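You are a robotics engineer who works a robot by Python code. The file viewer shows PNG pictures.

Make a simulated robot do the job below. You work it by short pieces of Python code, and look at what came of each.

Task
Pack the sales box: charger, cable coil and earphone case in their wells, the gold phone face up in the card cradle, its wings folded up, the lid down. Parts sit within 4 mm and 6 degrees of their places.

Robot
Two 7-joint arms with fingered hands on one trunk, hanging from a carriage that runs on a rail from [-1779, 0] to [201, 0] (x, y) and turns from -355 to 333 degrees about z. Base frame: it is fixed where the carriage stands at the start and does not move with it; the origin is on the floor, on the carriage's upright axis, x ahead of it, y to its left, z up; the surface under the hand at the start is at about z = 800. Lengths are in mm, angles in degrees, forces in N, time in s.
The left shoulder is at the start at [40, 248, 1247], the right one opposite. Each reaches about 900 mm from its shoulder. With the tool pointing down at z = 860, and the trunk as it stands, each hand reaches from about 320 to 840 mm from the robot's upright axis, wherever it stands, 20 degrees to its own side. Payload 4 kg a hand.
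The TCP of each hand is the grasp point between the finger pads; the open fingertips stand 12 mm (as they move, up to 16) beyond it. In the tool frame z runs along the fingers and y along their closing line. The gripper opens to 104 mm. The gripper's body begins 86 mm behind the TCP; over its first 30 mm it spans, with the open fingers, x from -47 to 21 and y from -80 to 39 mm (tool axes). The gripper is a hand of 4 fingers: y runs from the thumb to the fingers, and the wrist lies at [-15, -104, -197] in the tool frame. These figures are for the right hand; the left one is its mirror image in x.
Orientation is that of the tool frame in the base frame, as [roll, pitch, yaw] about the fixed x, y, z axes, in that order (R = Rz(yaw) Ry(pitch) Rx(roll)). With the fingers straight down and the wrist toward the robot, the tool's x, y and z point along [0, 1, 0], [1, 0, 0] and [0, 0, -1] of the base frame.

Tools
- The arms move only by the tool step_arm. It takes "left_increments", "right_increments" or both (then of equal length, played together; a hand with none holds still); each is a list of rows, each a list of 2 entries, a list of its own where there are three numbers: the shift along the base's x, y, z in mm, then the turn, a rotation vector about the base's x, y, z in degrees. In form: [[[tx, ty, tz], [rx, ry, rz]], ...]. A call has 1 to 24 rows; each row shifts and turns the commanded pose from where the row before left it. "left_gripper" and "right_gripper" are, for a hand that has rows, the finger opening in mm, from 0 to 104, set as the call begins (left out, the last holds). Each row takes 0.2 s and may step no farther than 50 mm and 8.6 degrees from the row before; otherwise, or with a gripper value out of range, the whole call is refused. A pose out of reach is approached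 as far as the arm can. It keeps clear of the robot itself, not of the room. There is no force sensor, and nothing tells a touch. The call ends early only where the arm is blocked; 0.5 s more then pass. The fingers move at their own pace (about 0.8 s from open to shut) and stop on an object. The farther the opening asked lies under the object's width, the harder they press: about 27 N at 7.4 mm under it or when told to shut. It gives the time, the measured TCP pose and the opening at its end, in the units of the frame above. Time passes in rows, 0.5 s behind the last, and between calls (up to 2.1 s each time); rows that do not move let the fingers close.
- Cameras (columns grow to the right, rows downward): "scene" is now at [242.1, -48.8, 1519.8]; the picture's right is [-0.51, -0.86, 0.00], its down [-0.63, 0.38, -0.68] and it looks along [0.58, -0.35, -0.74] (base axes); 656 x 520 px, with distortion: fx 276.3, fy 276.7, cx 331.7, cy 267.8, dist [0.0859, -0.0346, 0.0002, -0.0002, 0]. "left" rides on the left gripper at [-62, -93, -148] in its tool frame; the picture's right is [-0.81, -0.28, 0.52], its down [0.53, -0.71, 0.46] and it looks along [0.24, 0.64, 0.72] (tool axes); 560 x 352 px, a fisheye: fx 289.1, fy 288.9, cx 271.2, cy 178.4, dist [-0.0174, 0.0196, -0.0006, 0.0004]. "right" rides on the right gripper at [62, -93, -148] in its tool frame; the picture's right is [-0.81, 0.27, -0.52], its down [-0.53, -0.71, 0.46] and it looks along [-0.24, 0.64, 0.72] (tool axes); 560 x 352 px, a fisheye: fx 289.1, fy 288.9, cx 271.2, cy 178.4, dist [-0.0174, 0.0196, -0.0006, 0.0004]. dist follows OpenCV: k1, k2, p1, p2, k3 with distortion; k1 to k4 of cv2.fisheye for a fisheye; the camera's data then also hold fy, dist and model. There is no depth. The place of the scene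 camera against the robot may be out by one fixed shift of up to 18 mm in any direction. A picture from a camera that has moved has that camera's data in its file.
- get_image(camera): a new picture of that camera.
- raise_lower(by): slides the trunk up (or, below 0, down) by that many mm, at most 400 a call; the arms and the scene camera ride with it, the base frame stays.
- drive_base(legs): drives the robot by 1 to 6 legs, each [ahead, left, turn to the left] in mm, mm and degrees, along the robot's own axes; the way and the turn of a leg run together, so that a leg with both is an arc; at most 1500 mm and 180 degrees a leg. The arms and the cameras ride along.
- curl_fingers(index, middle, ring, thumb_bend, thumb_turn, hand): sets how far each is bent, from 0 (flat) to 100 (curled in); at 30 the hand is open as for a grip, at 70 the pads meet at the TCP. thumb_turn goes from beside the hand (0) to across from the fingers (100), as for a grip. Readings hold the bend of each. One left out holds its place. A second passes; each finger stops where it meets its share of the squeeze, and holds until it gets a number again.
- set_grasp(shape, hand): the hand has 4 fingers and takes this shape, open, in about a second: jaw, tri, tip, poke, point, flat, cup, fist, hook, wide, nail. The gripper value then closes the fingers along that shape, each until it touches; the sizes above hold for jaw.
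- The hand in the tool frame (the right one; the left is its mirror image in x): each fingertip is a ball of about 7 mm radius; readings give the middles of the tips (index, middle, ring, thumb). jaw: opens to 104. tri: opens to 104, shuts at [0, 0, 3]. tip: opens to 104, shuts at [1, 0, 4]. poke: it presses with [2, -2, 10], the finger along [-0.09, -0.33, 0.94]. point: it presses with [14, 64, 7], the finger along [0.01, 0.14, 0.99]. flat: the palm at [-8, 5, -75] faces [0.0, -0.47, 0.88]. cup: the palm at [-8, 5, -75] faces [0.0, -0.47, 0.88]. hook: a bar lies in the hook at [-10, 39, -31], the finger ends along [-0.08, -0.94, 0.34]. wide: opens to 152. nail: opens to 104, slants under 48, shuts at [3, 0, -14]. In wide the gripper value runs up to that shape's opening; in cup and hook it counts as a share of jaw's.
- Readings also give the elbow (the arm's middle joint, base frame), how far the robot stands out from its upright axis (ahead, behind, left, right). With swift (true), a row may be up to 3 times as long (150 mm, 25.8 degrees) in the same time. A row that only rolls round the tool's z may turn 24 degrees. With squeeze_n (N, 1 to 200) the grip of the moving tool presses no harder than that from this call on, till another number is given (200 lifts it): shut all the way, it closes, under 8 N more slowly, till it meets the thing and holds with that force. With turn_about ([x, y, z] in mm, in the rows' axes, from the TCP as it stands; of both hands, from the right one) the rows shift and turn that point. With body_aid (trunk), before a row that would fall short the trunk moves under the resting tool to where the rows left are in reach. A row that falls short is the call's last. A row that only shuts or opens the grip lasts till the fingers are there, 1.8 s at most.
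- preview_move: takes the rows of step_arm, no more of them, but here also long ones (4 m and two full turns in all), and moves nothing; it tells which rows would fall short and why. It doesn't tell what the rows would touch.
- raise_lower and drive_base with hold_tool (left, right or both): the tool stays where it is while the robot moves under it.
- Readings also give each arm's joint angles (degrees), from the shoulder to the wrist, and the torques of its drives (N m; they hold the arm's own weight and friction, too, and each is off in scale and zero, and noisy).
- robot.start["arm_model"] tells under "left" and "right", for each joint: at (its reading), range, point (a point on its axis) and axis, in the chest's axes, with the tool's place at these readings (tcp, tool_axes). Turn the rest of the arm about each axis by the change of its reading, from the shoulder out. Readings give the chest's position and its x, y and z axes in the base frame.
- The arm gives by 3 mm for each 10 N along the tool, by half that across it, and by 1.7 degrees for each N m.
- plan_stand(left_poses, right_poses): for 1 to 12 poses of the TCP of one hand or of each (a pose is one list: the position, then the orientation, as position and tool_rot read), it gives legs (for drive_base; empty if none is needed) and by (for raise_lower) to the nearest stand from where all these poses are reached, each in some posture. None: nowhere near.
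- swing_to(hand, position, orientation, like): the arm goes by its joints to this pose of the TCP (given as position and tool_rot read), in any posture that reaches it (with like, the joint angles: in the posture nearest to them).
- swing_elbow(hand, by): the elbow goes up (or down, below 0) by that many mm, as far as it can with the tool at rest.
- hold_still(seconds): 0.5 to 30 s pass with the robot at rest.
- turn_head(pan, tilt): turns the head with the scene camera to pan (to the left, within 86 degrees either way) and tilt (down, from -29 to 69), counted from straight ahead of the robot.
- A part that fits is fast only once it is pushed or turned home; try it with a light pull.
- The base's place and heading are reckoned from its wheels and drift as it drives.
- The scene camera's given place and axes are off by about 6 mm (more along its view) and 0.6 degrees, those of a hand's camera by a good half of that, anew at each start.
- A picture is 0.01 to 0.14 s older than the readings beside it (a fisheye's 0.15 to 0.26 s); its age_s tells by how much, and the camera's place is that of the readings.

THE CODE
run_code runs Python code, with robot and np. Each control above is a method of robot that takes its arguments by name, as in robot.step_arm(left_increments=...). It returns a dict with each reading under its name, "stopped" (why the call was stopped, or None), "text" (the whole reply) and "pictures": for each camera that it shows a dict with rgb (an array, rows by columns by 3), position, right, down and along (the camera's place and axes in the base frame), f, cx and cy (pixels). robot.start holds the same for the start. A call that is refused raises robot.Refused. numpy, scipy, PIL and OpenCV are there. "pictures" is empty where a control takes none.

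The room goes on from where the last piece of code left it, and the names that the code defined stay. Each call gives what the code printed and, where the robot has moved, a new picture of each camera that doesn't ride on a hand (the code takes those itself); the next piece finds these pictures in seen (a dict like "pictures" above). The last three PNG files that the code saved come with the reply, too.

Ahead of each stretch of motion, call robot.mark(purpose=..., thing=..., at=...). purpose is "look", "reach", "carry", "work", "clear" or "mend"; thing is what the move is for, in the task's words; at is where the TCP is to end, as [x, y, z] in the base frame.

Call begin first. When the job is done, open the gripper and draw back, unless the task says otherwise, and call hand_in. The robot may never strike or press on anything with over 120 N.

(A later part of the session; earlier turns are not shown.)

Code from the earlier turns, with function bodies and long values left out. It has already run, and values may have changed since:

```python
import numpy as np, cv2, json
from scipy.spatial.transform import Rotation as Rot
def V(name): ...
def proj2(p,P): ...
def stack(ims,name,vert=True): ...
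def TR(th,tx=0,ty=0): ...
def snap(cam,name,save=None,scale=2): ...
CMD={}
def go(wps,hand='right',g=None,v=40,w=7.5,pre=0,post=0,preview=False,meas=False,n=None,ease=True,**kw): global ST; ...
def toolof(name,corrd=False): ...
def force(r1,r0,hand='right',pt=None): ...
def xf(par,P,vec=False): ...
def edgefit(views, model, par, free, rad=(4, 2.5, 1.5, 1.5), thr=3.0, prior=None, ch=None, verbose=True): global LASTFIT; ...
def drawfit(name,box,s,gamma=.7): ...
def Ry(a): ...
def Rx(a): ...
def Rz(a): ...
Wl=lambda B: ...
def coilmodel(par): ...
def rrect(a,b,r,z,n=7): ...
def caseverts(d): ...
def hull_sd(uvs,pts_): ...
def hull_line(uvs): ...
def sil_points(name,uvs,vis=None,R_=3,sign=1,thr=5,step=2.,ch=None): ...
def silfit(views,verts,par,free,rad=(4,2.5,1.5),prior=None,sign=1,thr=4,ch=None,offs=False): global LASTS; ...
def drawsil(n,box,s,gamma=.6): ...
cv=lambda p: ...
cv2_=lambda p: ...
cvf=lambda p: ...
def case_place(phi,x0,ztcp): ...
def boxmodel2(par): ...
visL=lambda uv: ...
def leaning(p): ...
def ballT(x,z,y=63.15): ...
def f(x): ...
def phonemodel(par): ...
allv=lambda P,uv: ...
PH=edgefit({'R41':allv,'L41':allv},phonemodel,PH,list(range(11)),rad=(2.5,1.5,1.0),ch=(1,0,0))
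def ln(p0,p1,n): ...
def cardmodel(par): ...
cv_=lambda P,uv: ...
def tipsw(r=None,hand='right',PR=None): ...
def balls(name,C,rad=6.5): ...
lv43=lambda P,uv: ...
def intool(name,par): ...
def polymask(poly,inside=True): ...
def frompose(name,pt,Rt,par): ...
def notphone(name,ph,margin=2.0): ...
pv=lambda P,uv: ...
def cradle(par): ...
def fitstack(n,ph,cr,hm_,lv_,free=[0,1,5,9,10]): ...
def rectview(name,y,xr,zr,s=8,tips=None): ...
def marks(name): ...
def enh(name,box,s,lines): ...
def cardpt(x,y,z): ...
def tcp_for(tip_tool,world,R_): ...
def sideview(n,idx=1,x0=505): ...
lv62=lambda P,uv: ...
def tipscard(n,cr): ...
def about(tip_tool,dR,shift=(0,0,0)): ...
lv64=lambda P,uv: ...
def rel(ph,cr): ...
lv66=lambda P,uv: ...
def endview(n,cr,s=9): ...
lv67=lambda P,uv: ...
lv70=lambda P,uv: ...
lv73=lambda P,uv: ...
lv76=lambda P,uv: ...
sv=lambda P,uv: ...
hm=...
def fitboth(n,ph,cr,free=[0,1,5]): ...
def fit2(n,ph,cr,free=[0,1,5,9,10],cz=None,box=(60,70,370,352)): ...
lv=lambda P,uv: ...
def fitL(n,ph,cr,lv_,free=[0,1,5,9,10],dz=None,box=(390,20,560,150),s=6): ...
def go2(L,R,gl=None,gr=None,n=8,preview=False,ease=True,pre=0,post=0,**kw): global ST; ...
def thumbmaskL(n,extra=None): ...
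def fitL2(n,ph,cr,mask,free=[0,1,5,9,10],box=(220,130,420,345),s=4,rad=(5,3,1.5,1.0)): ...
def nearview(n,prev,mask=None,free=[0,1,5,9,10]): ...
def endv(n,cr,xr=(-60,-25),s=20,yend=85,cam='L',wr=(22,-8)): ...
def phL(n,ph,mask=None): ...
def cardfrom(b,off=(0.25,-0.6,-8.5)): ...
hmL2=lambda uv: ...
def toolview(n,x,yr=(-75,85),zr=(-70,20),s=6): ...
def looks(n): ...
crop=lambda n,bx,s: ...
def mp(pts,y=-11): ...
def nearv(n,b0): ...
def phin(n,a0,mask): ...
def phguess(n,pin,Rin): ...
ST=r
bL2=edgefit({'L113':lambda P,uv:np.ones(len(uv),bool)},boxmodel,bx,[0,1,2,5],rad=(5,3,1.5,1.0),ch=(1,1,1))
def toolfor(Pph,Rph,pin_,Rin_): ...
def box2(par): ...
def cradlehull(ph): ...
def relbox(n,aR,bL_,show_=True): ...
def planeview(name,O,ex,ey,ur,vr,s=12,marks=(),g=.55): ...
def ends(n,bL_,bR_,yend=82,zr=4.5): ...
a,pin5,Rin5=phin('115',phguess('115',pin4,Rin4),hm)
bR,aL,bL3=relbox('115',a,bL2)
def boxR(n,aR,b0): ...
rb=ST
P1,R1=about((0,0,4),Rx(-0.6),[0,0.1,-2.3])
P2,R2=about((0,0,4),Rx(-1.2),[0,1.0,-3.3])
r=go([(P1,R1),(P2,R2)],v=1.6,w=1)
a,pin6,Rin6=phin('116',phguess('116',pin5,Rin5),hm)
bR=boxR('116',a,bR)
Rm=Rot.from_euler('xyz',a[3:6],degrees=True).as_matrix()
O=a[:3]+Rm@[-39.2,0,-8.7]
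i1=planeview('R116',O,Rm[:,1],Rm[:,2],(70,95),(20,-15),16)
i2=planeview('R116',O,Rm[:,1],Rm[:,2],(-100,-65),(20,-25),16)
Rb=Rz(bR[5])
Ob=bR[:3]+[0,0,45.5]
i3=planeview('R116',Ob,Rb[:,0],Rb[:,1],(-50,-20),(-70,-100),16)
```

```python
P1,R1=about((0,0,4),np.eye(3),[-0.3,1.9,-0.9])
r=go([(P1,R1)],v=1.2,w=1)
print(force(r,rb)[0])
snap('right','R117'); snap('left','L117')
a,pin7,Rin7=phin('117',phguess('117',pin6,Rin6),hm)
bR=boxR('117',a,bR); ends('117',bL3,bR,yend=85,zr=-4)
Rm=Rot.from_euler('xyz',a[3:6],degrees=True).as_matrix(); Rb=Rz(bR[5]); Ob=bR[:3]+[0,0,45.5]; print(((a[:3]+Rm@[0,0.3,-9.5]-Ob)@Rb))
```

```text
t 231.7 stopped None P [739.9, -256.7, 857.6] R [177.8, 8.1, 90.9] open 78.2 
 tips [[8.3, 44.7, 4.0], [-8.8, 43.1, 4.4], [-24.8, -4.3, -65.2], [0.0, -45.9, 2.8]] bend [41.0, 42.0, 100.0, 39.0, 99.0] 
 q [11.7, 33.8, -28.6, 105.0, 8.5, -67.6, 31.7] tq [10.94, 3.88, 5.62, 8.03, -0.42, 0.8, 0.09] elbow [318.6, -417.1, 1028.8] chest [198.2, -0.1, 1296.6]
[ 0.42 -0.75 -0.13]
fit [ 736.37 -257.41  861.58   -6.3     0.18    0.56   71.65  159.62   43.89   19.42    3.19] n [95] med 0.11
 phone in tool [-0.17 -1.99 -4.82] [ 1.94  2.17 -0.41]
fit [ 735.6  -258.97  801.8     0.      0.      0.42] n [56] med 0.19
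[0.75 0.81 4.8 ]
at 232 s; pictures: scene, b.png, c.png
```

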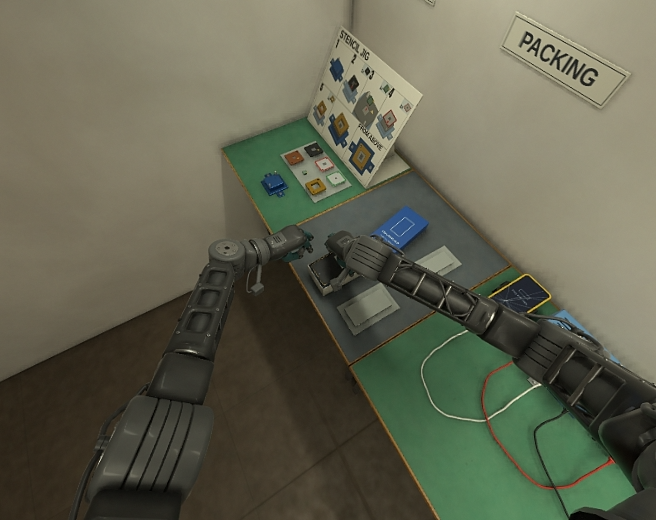

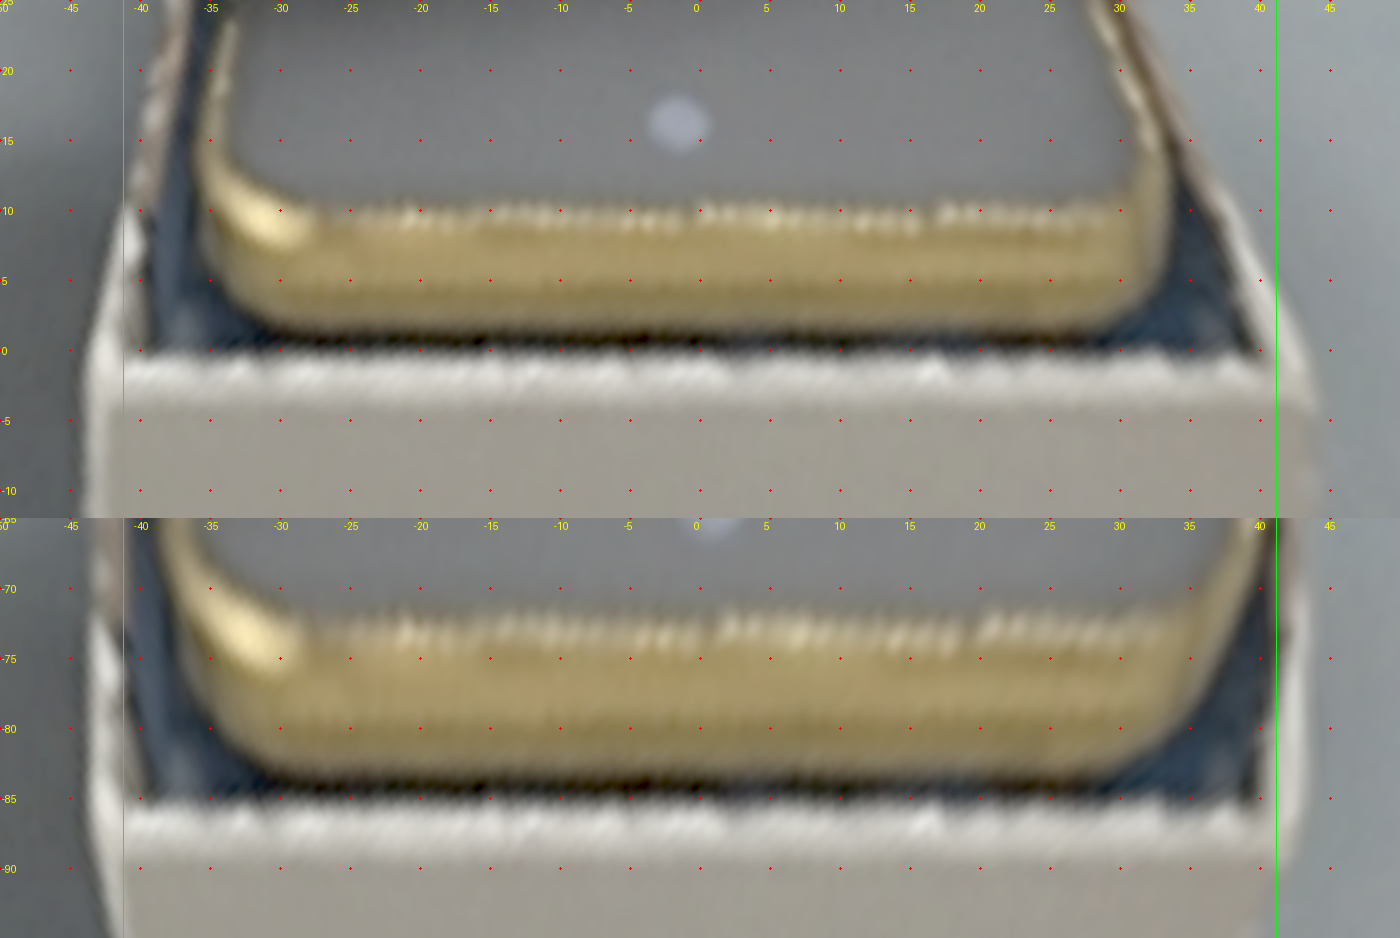

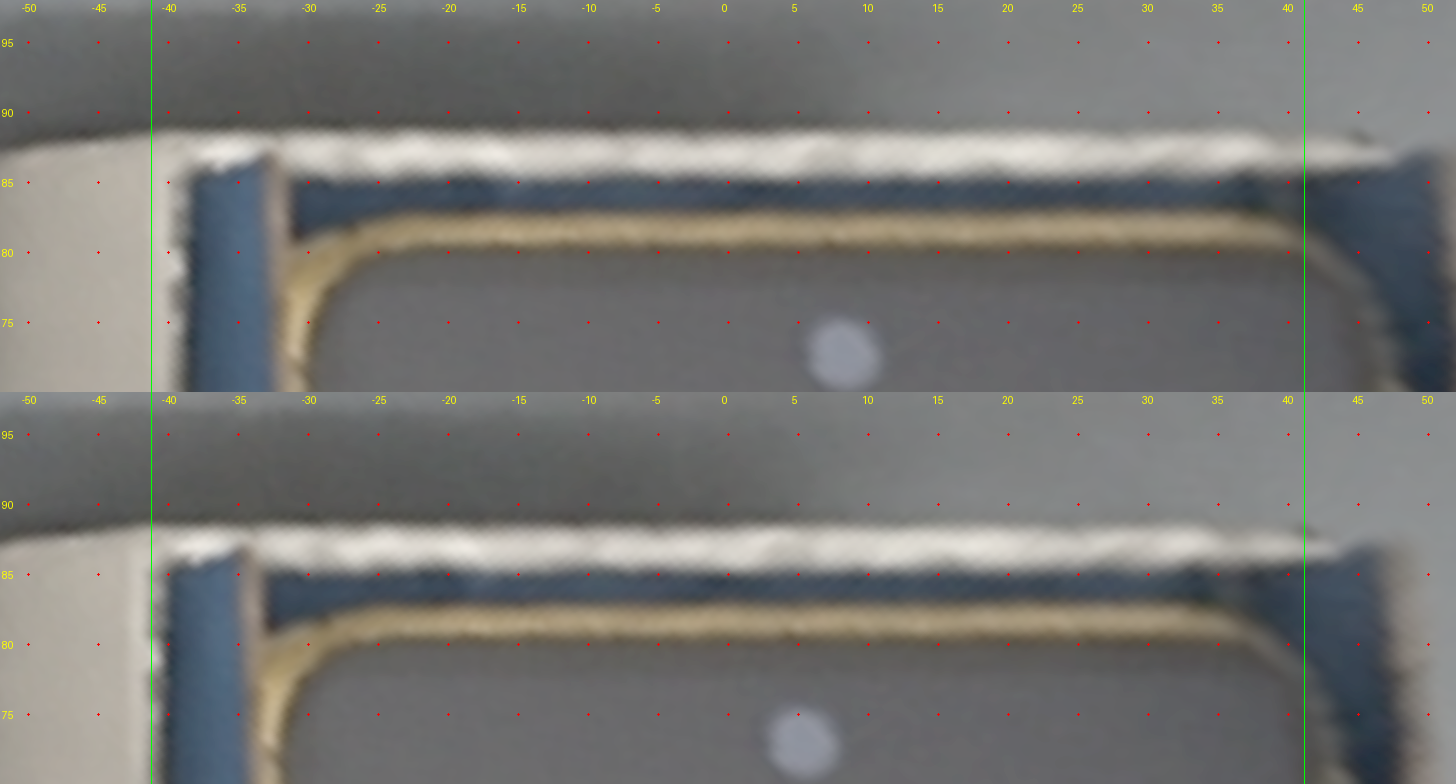

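```python
r=go(None,g=85,post=3,squeeze_n=7)
snap('right','R118','b.png'); snap('left','L118','a.png')
```

```text
t 232.9 stopped None P [740.2, -257.2, 858.3] R [177.7, 8.1, 91.0] open 85.5 
 tips [[9.4, 48.7, 5.1], [-8.8, 49.1, 3.7], [-25.3, -6.1, -57.4], [0.2, -49.9, 2.8]] bend [37.0, 38.0, 96.0, 37.0, 99.0] 
 q [11.8, 33.8, -28.6, 105.1, 8.6, -67.7, 31.7] tq [9.34, 5.14, 5.8, 7.09, -0.41, 0.59, 0.05] elbow [318.6, -417.1, 1028.8] chest [198.4, 0.1, 1296.6]
at 233 s; pictures: scene, b.png, a.png
```

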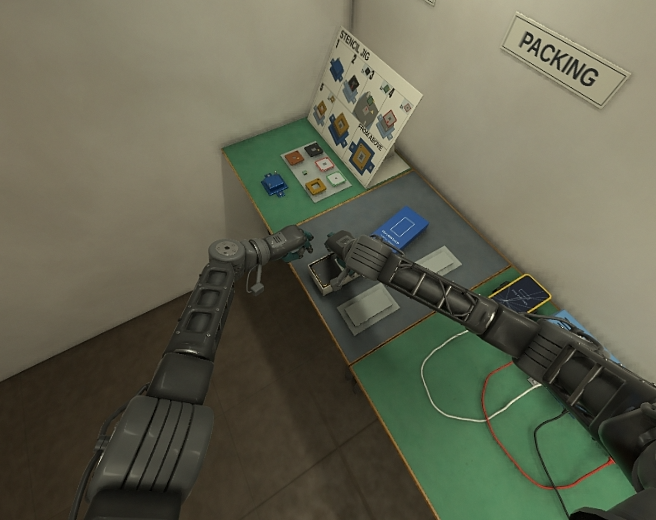

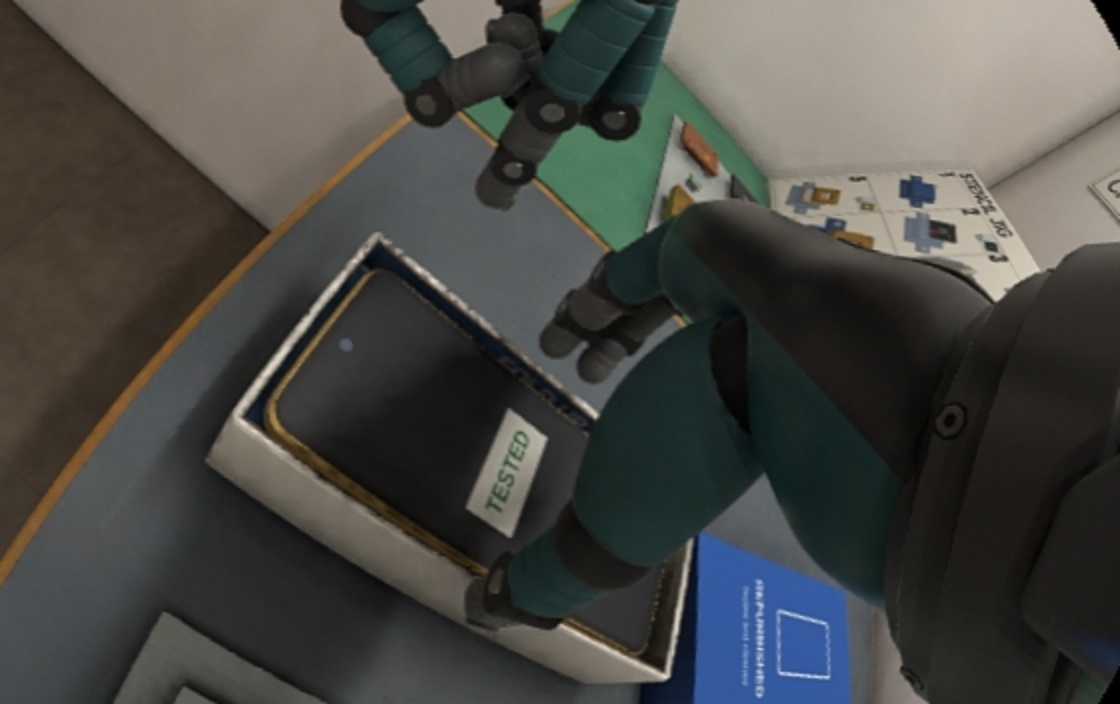

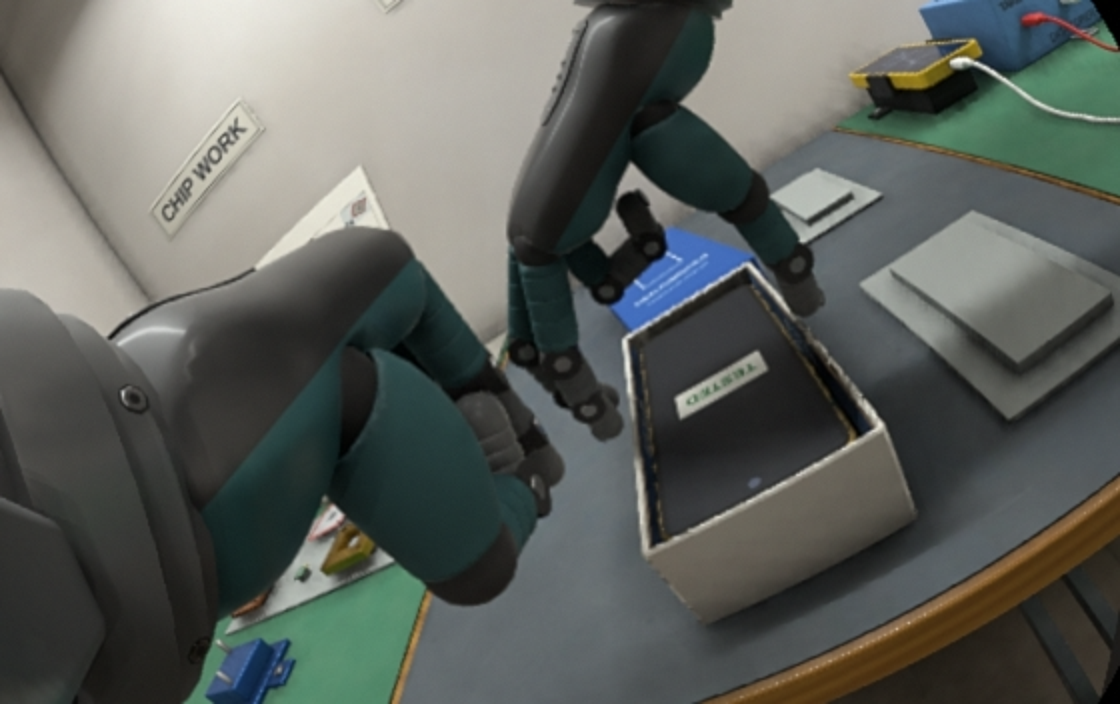

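```python
bL=edgefit({'L118':lambda P,uv:np.ones(len(uv),bool)},box2,bL2,[0,1,2,3,4,5],rad=(3,1.5,1.0),ch=(1,1,1))
g=np.r_[bL[0],bL[1],bL[2]+38,0,0,bL[5],PH[6:]]
aL=edgefit({'L118':lambda P,uv:P[:,1]<bL[1]+68},phonemodel,g,[0,1,2,3,4,5],rad=(4,2.5,1.5,1.0),ch=(1,0,0)); f1=drawfit('L118',(290,110,480,320),4)
print('L rel',(aL[:3]-bL[:3])@Rz(bL[5]),aL[3:6]-bL[3:6])
bR=edgefit({'R118':lambda P,uv:hm(uv)},box2,bR,[0,1,2,3,4,5],rad=(3,2,1.5,1.0),ch=(1,1,1)); f3=drawfit('R118',(80,100,380,352),3)
g=np.r_[bR[0],bR[1],bR[2]+38,0,0,bR[5],PH[6:]]
aR=edgefit({'R118':lambda P,uv:hm(uv)},phonemodel,g,[0,1,2,3,4,5],rad=(4,2.5,1.5,1.0),ch=(1,0,0)); f2=drawfit('R118',(80,100,380,352),3)
print('R rel',(aR[:3]-bR[:3])@Rz(bR[5]),aR[3:6]-bR[3:6])
stack([f1,f2],'a.png',False)
```

```text
fit [ 737.56 -261.26  799.89   -0.01    0.03    0.42] n [161] med 0.12
fit [ 738.98 -263.94  837.57    0.15    0.28   -0.66   71.65  159.62   43.89   19.42    3.19] n [108] med 0.11
L rel [ 1.4  -2.69 37.68] [ 0.16  0.25 -1.08]
fit [ 736.97 -259.76  802.02   -0.45    0.32    0.14] n [108] med 0.18
fit [ 738.09 -259.08  841.47   -0.01    0.51   -0.36   71.65  159.62   43.89   19.42    3.19] n [104] med 0.18
R rel [ 1.12  0.67 39.46] [ 0.44  0.2  -0.49]
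at 233 s; pictures: a.png
```

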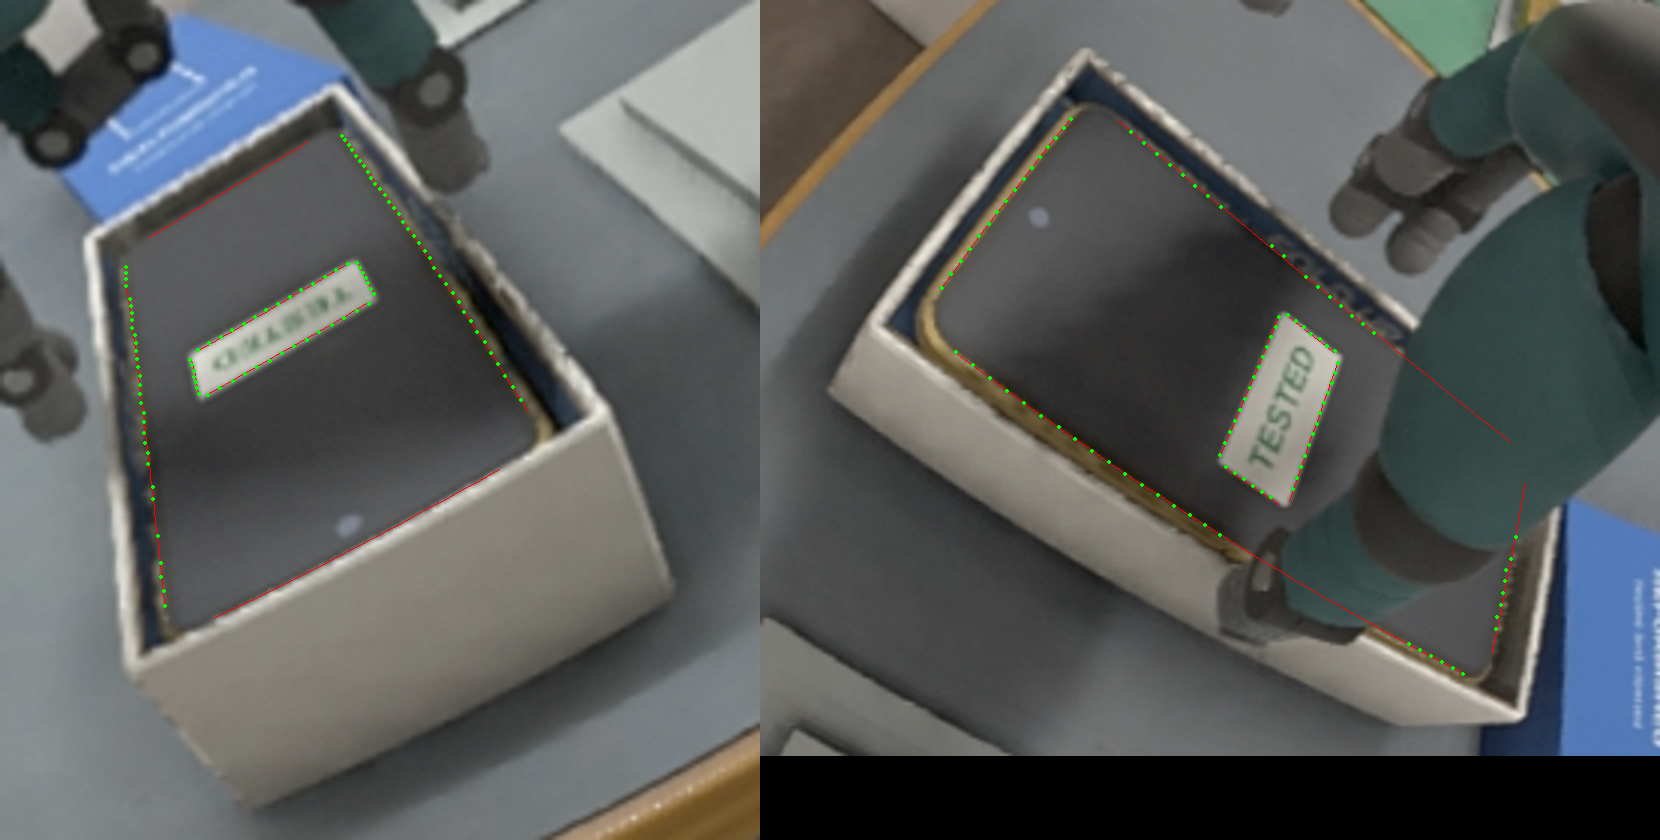

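```python
b13=np.array([737.36,-260.98,800.11,0,0,0.26]); Rb=Rz(0.26); O=b13[:3]
i1=planeview('L113',O+Rb@[0,-86,0],Rb[:,0],np.array([0,0,1.]),(-50,50),(52,12),12)
Rb2=Rz(bL[5]); i2=planeview('L118',bL[:3]+Rb2@[0,-86,0],Rb2[:,0],np.array([0,0,1.]),(-50,50),(52,22),12)
stack([i1,i2],'a.png',True)
Rb3=Rz(bR[5]); i3=planeview('R118',bR[:3]+Rb3@[41,0,0],Rb3[:,1],np.array([0,0,1.]),(10,92),(52,22),12)
b3=edgefit({'R113':lambda P,uv:hm(uv)},box2,np.array([739,-261,802.5,0,0,0.4]),[0,1,2,5],rad=(5,3,1.5,1.0),ch=(1,1,1))
i4=planeview('R113',b3[:3]+Rz(b3[5])@[41,0,0],Rz(b3[5])[:,1],np.array([0,0,1.]),(10,92),(52,12),12)
stack([i3,i4],'b.png',True)
```

```text
fit [ 738.39 -262.08  803.93    0.      0.      0.47] n [89] med 0.09
at 233 s; pictures: a.png, b.png
```

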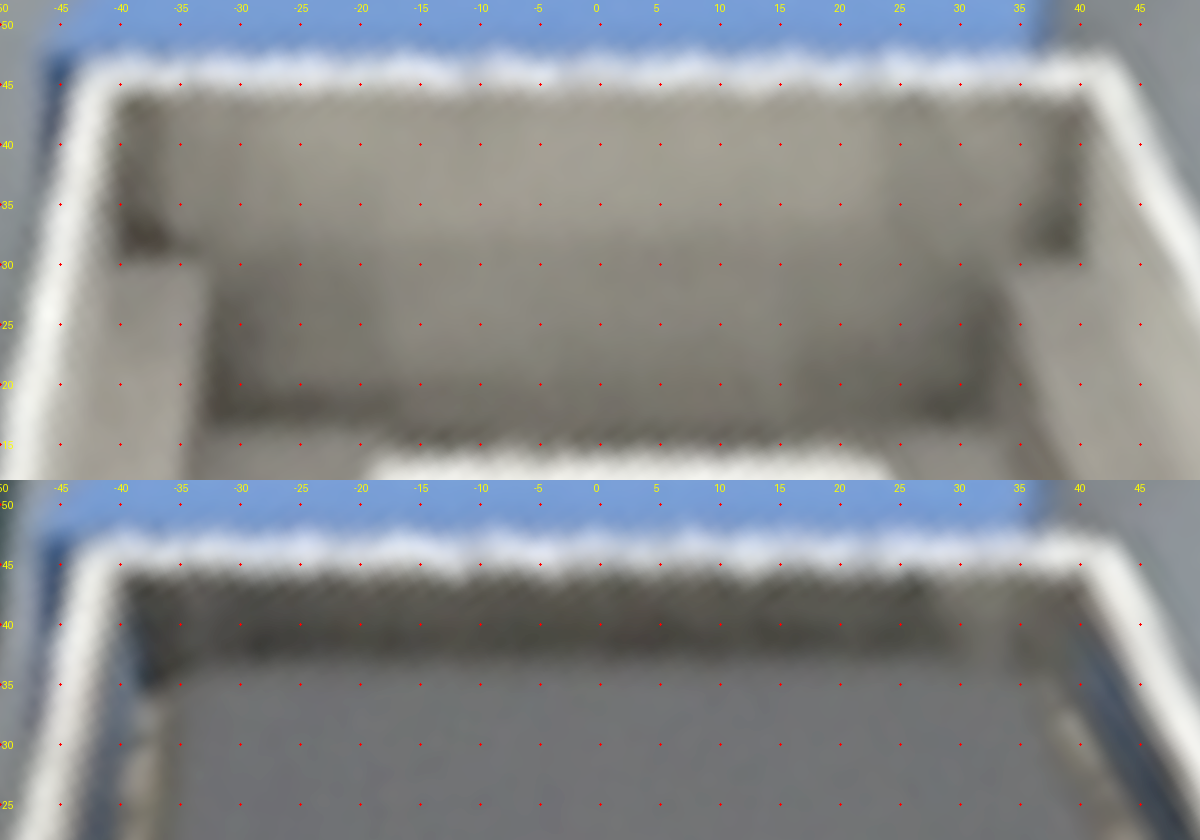

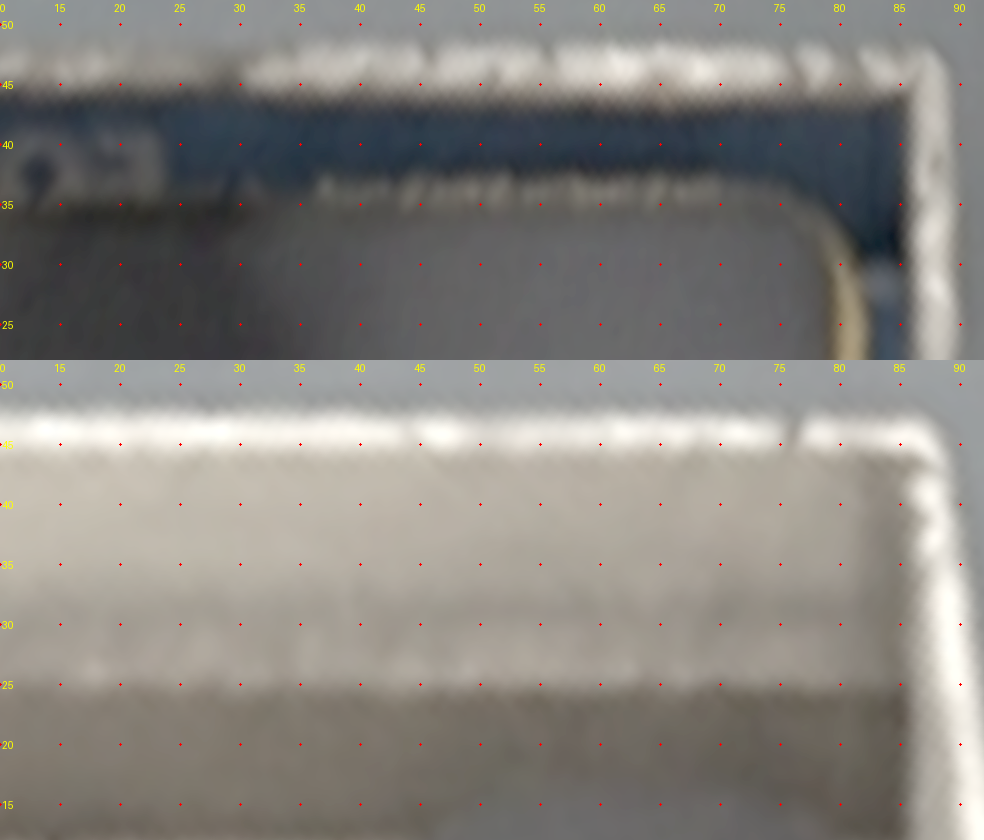

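```python
robot.mark(purpose="reach",thing="lid",at=[752,-468,829])
P0,R0_=CMD['right']; Rl=TR(12)
wps=[(P0+[0,-3,22],R0_),((748,-400,886),TR(9)),((752,-468,872),Rl)]
go(wps,v=35,w=5,preview=True)
r=go(wps,g=104,v=35,w=5,squeeze_n=40)
snap('right','R119','b.png'); snap('left','L119','a.png')
```

```text
9 every row is in reach
right fingertips at the last pose, as now bent (base frame): [[797.0, -450.0, 869.0], [801.0, -468.0, 869.0], [749.0, -495.0, 930.0], [702.0, -480.0, 870.0]]
t 235.1 stopped None P [750.8, -471.3, 873.5] R [179.9, -0.3, 101.9] open 97.2 
 tips [[8.1, 57.2, 2.4], [-8.2, 59.0, 4.1], [-24.7, -7.1, -55.0], [0.8, -59.5, 1.4]] bend [31.0, 30.0, 95.0, 35.0, 98.0] 
 q [10.8, 54.8, -14.8, 85.5, 61.8, -49.4, -9.8] tq [9.63, 11.95, 7.93, 5.26, 0.03, 0.74, 0.03] elbow [300.9, -511.5, 1114.3] chest [198.5, 0.0, 1296.8]
at 236 s; pictures: scene, b.png, a.png
```

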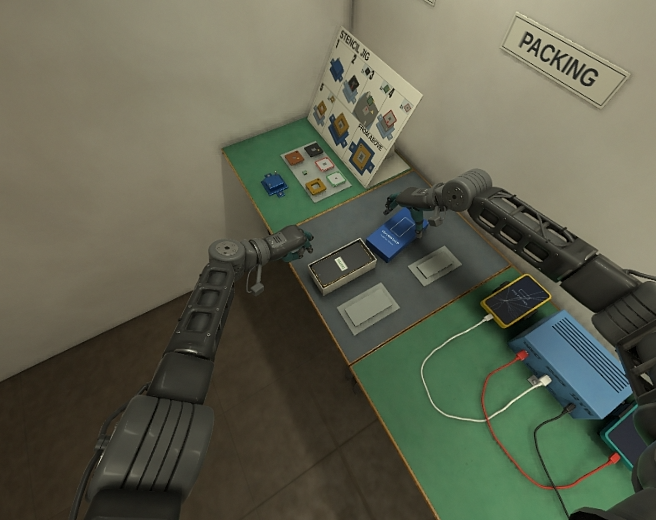

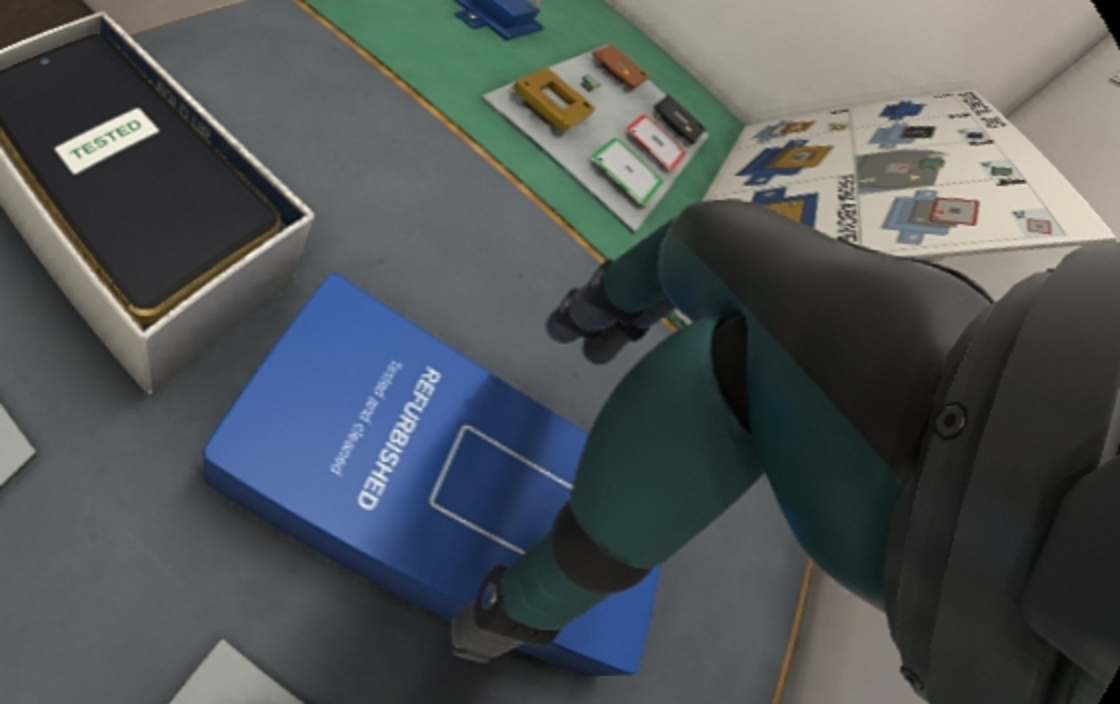

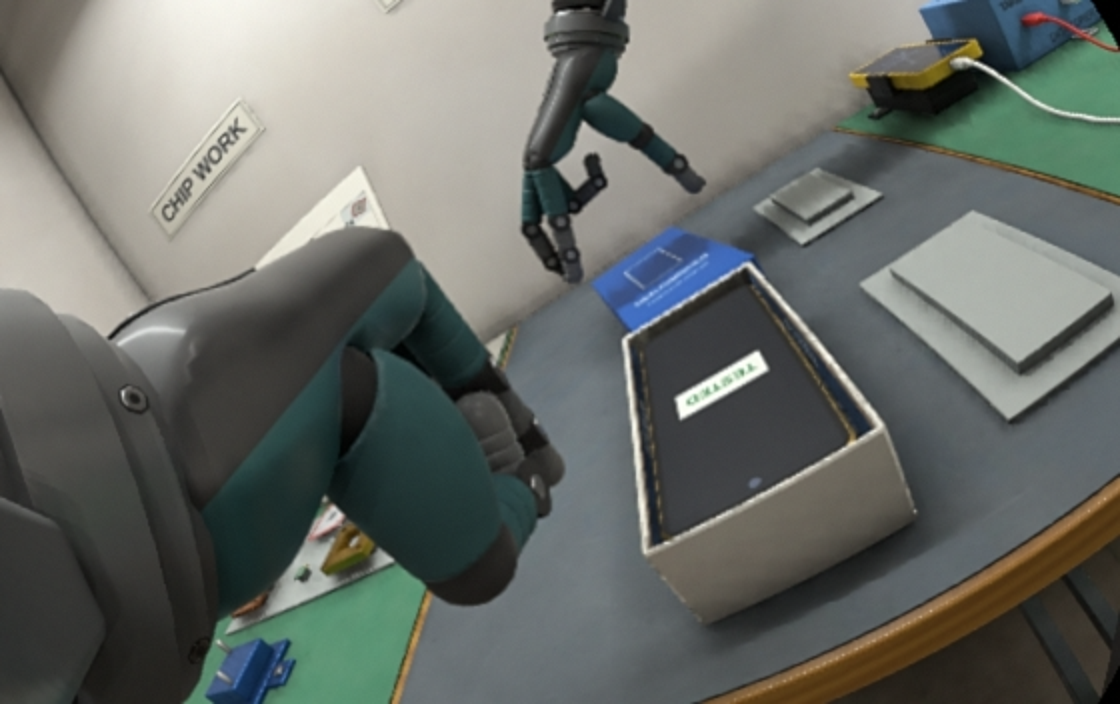

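```python
bR9=edgefit({'R119':lambda P,uv:np.ones(len(uv),bool)},box2,np.array([737,-260,802,0,0,0.4]),[0,1,2,5],rad=(5,3,1.5,1.0),ch=(1,1,1))
def lidmodel(par,sides=('near',)):
    w,l,h=par[6:9]; a,b=w/2,l/2; e=2
    c=[np.array(p,float) for p in ((-a,-b,h),(a,-b,h),(a,b,h),(-a,b,h))]
    def l2(p,q,k): d=(q-p)/np.linalg.norm(q-p); return ln(p+e*d,q-e*d,k)
    M=[l2(c[0],c[1],24),l2(c[1],c[2],50),l2(c[2],c[3],24),l2(c[3],c[0],50)]; dz=np.array([0,0,-h])
    if 'near' in sides: M+=[l2(c[3]+dz,c[0]+dz,50),l2(c[3],c[3]+dz,6),l2(c[0]+dz,c[0],6)]
    if 'end' in sides: M+=[l2(c[2]+dz,c[3]+dz,24),l2(c[2],c[2]+dz,6),l2(c[3]+dz,c[3],6)]
    return [(xf(par,p),xf(par,-t,True),'-') for p,t in M]
lid0=np.array([752,-468,bR9[2],0,0,12,91,185,31.])
lid=edgefit({'R119':lambda P,uv:hm(uv)},lidmodel,lid0,[0,1,5,6,7,8],rad=(7,5,3,1.5,1.0),ch=(-1,0,1.5)); drawfit('R119',(80,110,370,352),4).save('a.png'); print(toolof('R119')[0],CMD['right'][0])
```

```text
fit [ 738.54 -259.56  799.16    0.      0.      0.42] n [134] med 0.11
fit [ 752.85 -467.38  799.16    0.      0.     12.2    93.71  185.79   31.36] n [143] med 0.11
[ 750.54 -471.28  873.05] [ 752. -468.  872.]
at 236 s; pictures: a.png
```

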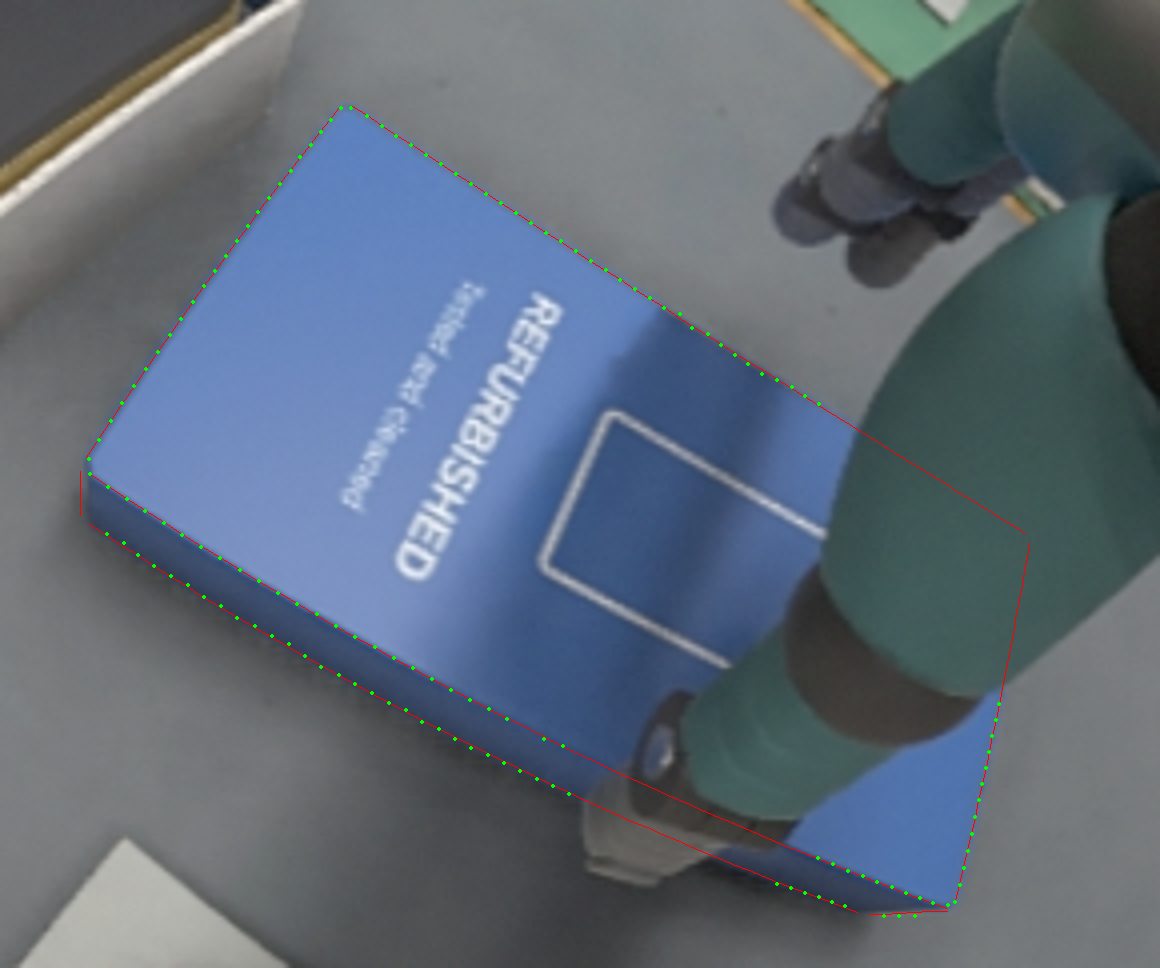

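```python
P0,_=CMD['right']; Rl=Rz(12.2)@Ry(-0.8)@TR(0)
r=go([(P0+[1.8,3.8,-15],Rl),(P0+[1.8,3.8,-32],Rl)],v=10)
snap('right','R120','b.png')
l2=edgefit({'R120':lambda P,uv:hm(uv)},lidmodel,lid,[0,1,2,5],rad=(6,3,1.5,1.0),ch=(-1,0,1.5)); drawfit('R120',(40,60,390,352),3).save('a.png')
Pt,Rt_=toolof('R120'); print(Pt,((tipsw(PR=(Pt,Rt_))-l2[:3])@Rz(l2[5])-[0,0,l2[8]]).round(1),((Pt-l2[:3])@Rz(l2[5])).round(1))
# size from the two heights, using the commanded travel as the scale
print('box',edgefit({'R120':lambda P,uv:uv[:,1]<200},box2,bR9,[0,1,2,5],rad=(5,3,1.5,1.0),ch=(1,1,1)))
```

```text
t 239.4 stopped None P [753.2, -465.9, 839.9] R [179.1, 0.1, 102.1] open 97.2 
 tips [[8.1, 57.2, 2.4], [-8.2, 59.0, 4.1], [-24.7, -7.1, -55.0], [0.8, -59.5, 1.4]] bend [31.0, 30.0, 95.0, 35.0, 98.0] 
 q [10.9, 51.7, -16.4, 81.8, 60.5, -45.7, -12.3] tq [9.33, 12.41, 8.01, 5.47, 0.18, 0.79, -0.02] elbow [305.6, -494.6, 1099.6] chest [198.3, 0.0, 1296.8]
fit [ 752.23 -465.82  800.92    0.      0.     12.23   93.71  185.79   31.36] n [140] med 0.11
[ 752.93 -465.01  841.02] [[ 58.1   8.6   7.1]
 [ 59.9  -7.7   5.4]
 [ -7.  -24.   63.7]
 [-58.6   1.6   6.5]] [ 0.9  0.6 40.1]
fit [ 737.33 -258.35  801.81    0.      0.      0.44] n [94] med 0.1
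box [ 737.33 -258.35  801.81    0.      0.      0.44]
at 240 s; pictures: scene, b.png, a.png
```

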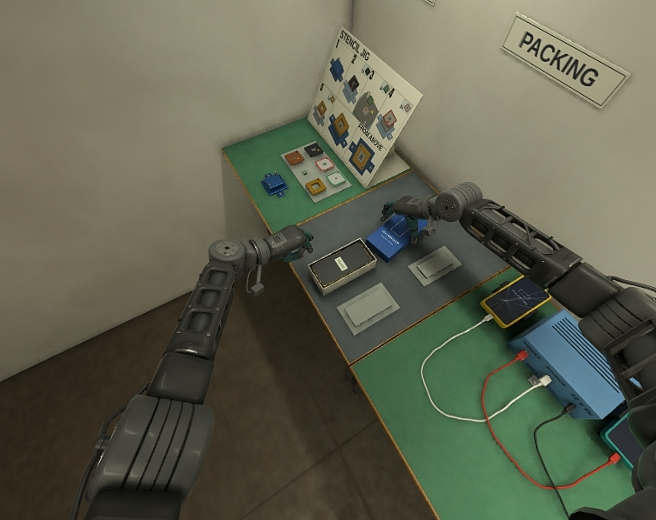

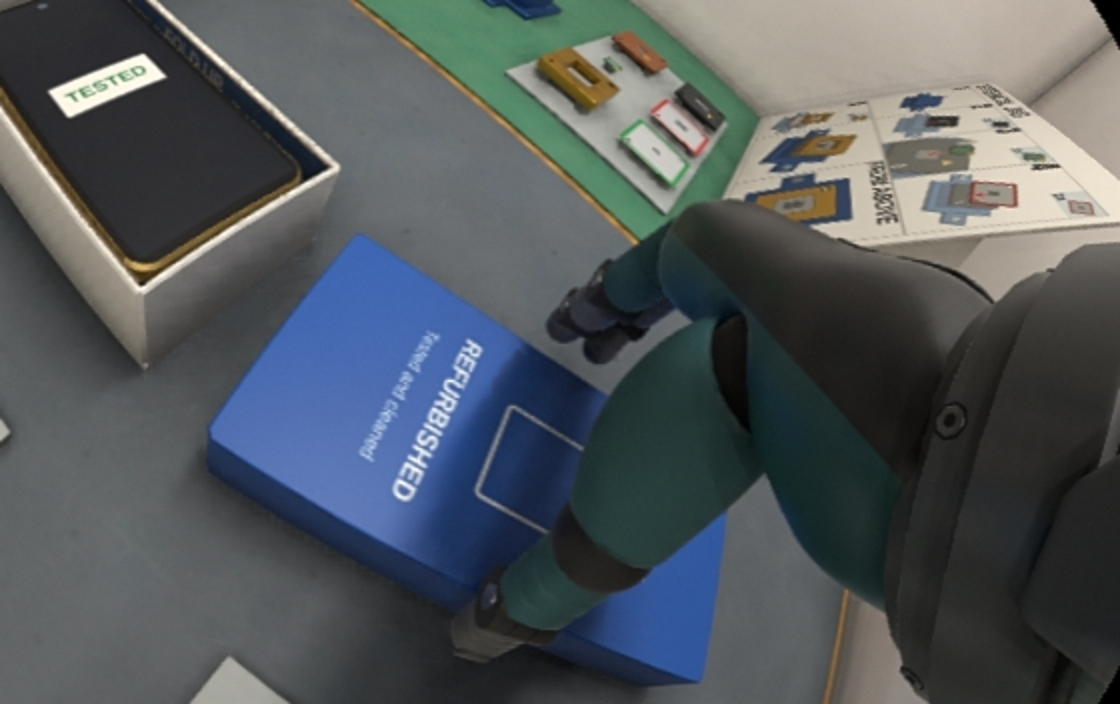

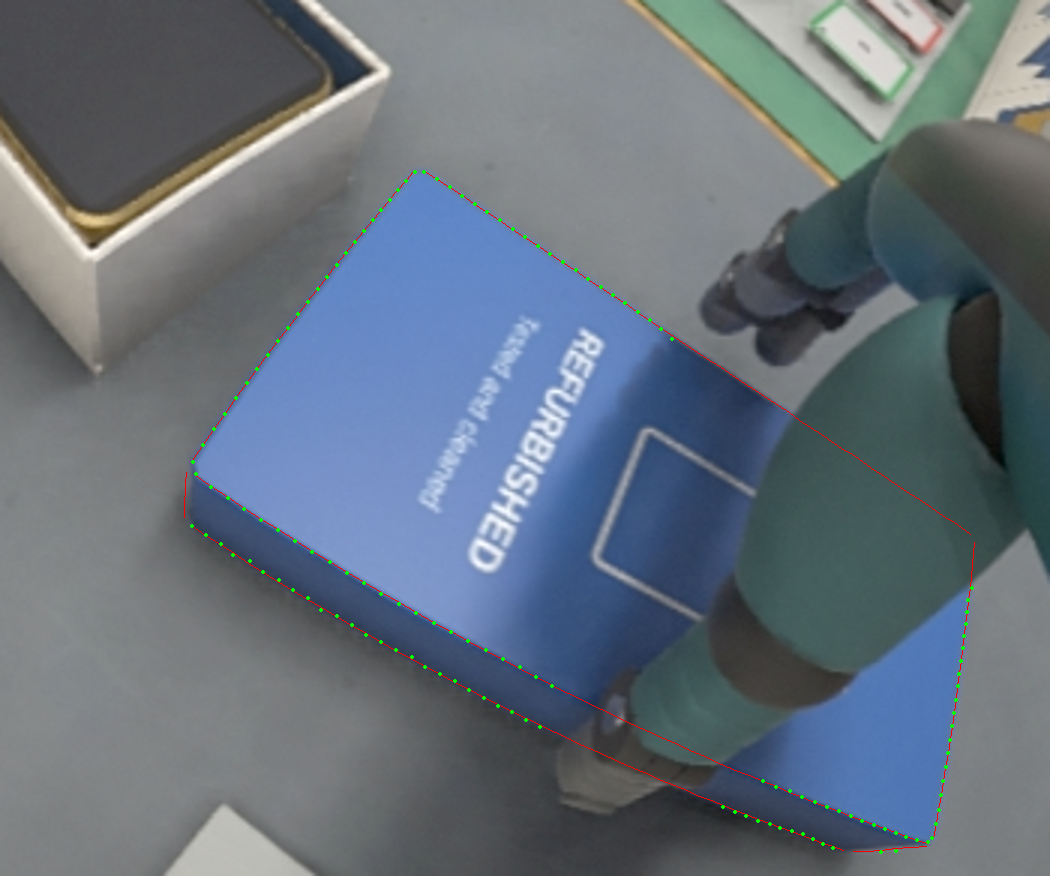

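```python
P0,_=CMD['right']
r=go([(P0+[-0.3,-0.5,-12.7],Rl)],v=6)
r=go(None,g=0,post=3,squeeze_n=14)
snap('right','R121')
def lidin(n,l0,mask=None):
    mk=mask or hm
    l=edgefit({'R'+n:lambda P,uv:mk(uv)},lidmodel,l0,[0,1,2,3,4,5],rad=(5,3,1.5,1.0),ch=(-1,0,1.5)); Pt,Rt_=toolof('R'+n)
    Rm=Rot.from_euler('xyz',l[3:6],degrees=True).as_matrix(); pin=Rt_.T@(l[:3]-Pt); Rin=Rt_.T@Rm
    print(' lid bottom in tool',pin.round(2),np.degrees(Rot.from_matrix(TR(0)@Rin).as_rotvec()).round(2)); return l,pin,Rin
def lidguess(n,pin,Rin):
    Pt,Rt_=toolof('R'+n); return np.r_[Pt+Rt_@pin,Rot.from_matrix(Rt_@Rin).as_euler('xyz',degrees=True),lid[6:]]
l3,lp,lR=lidin('121',l2)
robot.mark(purpose="carry",thing="lid, onto the box",at=[738,-260,845])
P0,_=CMD['right']
r=go([(P0+[0,0,14],Rl)],v=6)
snap('right','R122','b.png')
l4,lp2,lR2=lidin('122',lidguess('122',lp,lR)); drawfit('R122',(40,60,390,352),3).save('a.png')
```

```text
t 242.8 stopped None P [752.3, -466.3, 828.5] R [179.1, 0.2, 102.1] open 97.2 
 tips [[8.1, 57.2, 2.4], [-8.2, 59.0, 4.1], [-24.7, -7.1, -55.0], [0.8, -59.5, 1.4]] bend [31.0, 30.0, 95.0, 35.0, 98.0] 
 q [11.1, 50.6, -17.0, 80.0, 60.5, -44.5, -13.6] tq [10.11, 11.41, 7.4, 5.08, 0.1, 0.77, -0.02] elbow [303.9, -493.0, 1094.2] chest [198.3, 0.1, 1296.8]
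t 244.2 stopped None P [752.2, -466.4, 828.7] R [179.2, 0.2, 102.0] open 93.4 
 tips [[9.4, 52.0, 3.0], [-8.5, 52.0, 3.3], [-24.4, -7.6, -60.2], [0.7, -52.3, 3.5]] bend [35.0, 36.0, 98.0, 33.0, 98.0] 
 q [11.2, 50.6, -17.0, 80.1, 60.4, -44.6, -13.5] tq [9.93, 11.58, 7.15, 4.93, 0.14, 0.73, -0.05] elbow [307.4, -495.2, 1092.0] chest [198.4, 0.0, 1296.8]
fit [ 755.23 -466.12  802.26    0.09    0.08   12.68   93.71  185.79   31.36] n [139] med 0.12
 lid bottom in tool [-0.15  0.71 27.45] [0.25 0.72 0.66]
t 245.5 stopped None P [752.4, -465.3, 841.7] R [179.1, 0.2, 102.1] open 91.7 
 tips [[8.7, 52.0, 5.8], [-9.0, 51.2, 4.4], [-25.7, -4.9, -65.1], [0.7, -52.3, 3.5]] bend [35.0, 36.0, 100.0, 34.0, 98.0] 
 q [10.8, 51.8, -16.3, 82.2, 60.4, -45.8, -12.0] tq [10.38, 12.37, 7.95, 5.14, 0.16, 0.72, 0.0] elbow [302.9, -495.4, 1097.9] chest [198.3, 0.1, 1296.8]
fit [ 752.31 -465.53  815.78    0.06    0.66   12.67   93.71  185.79   31.36] n [138] med 0.1
 lid bottom in tool [-0.2  -0.23 26.52] [0.2  1.43 0.62]
at 245 s; pictures: scene, b.png, a.png
```

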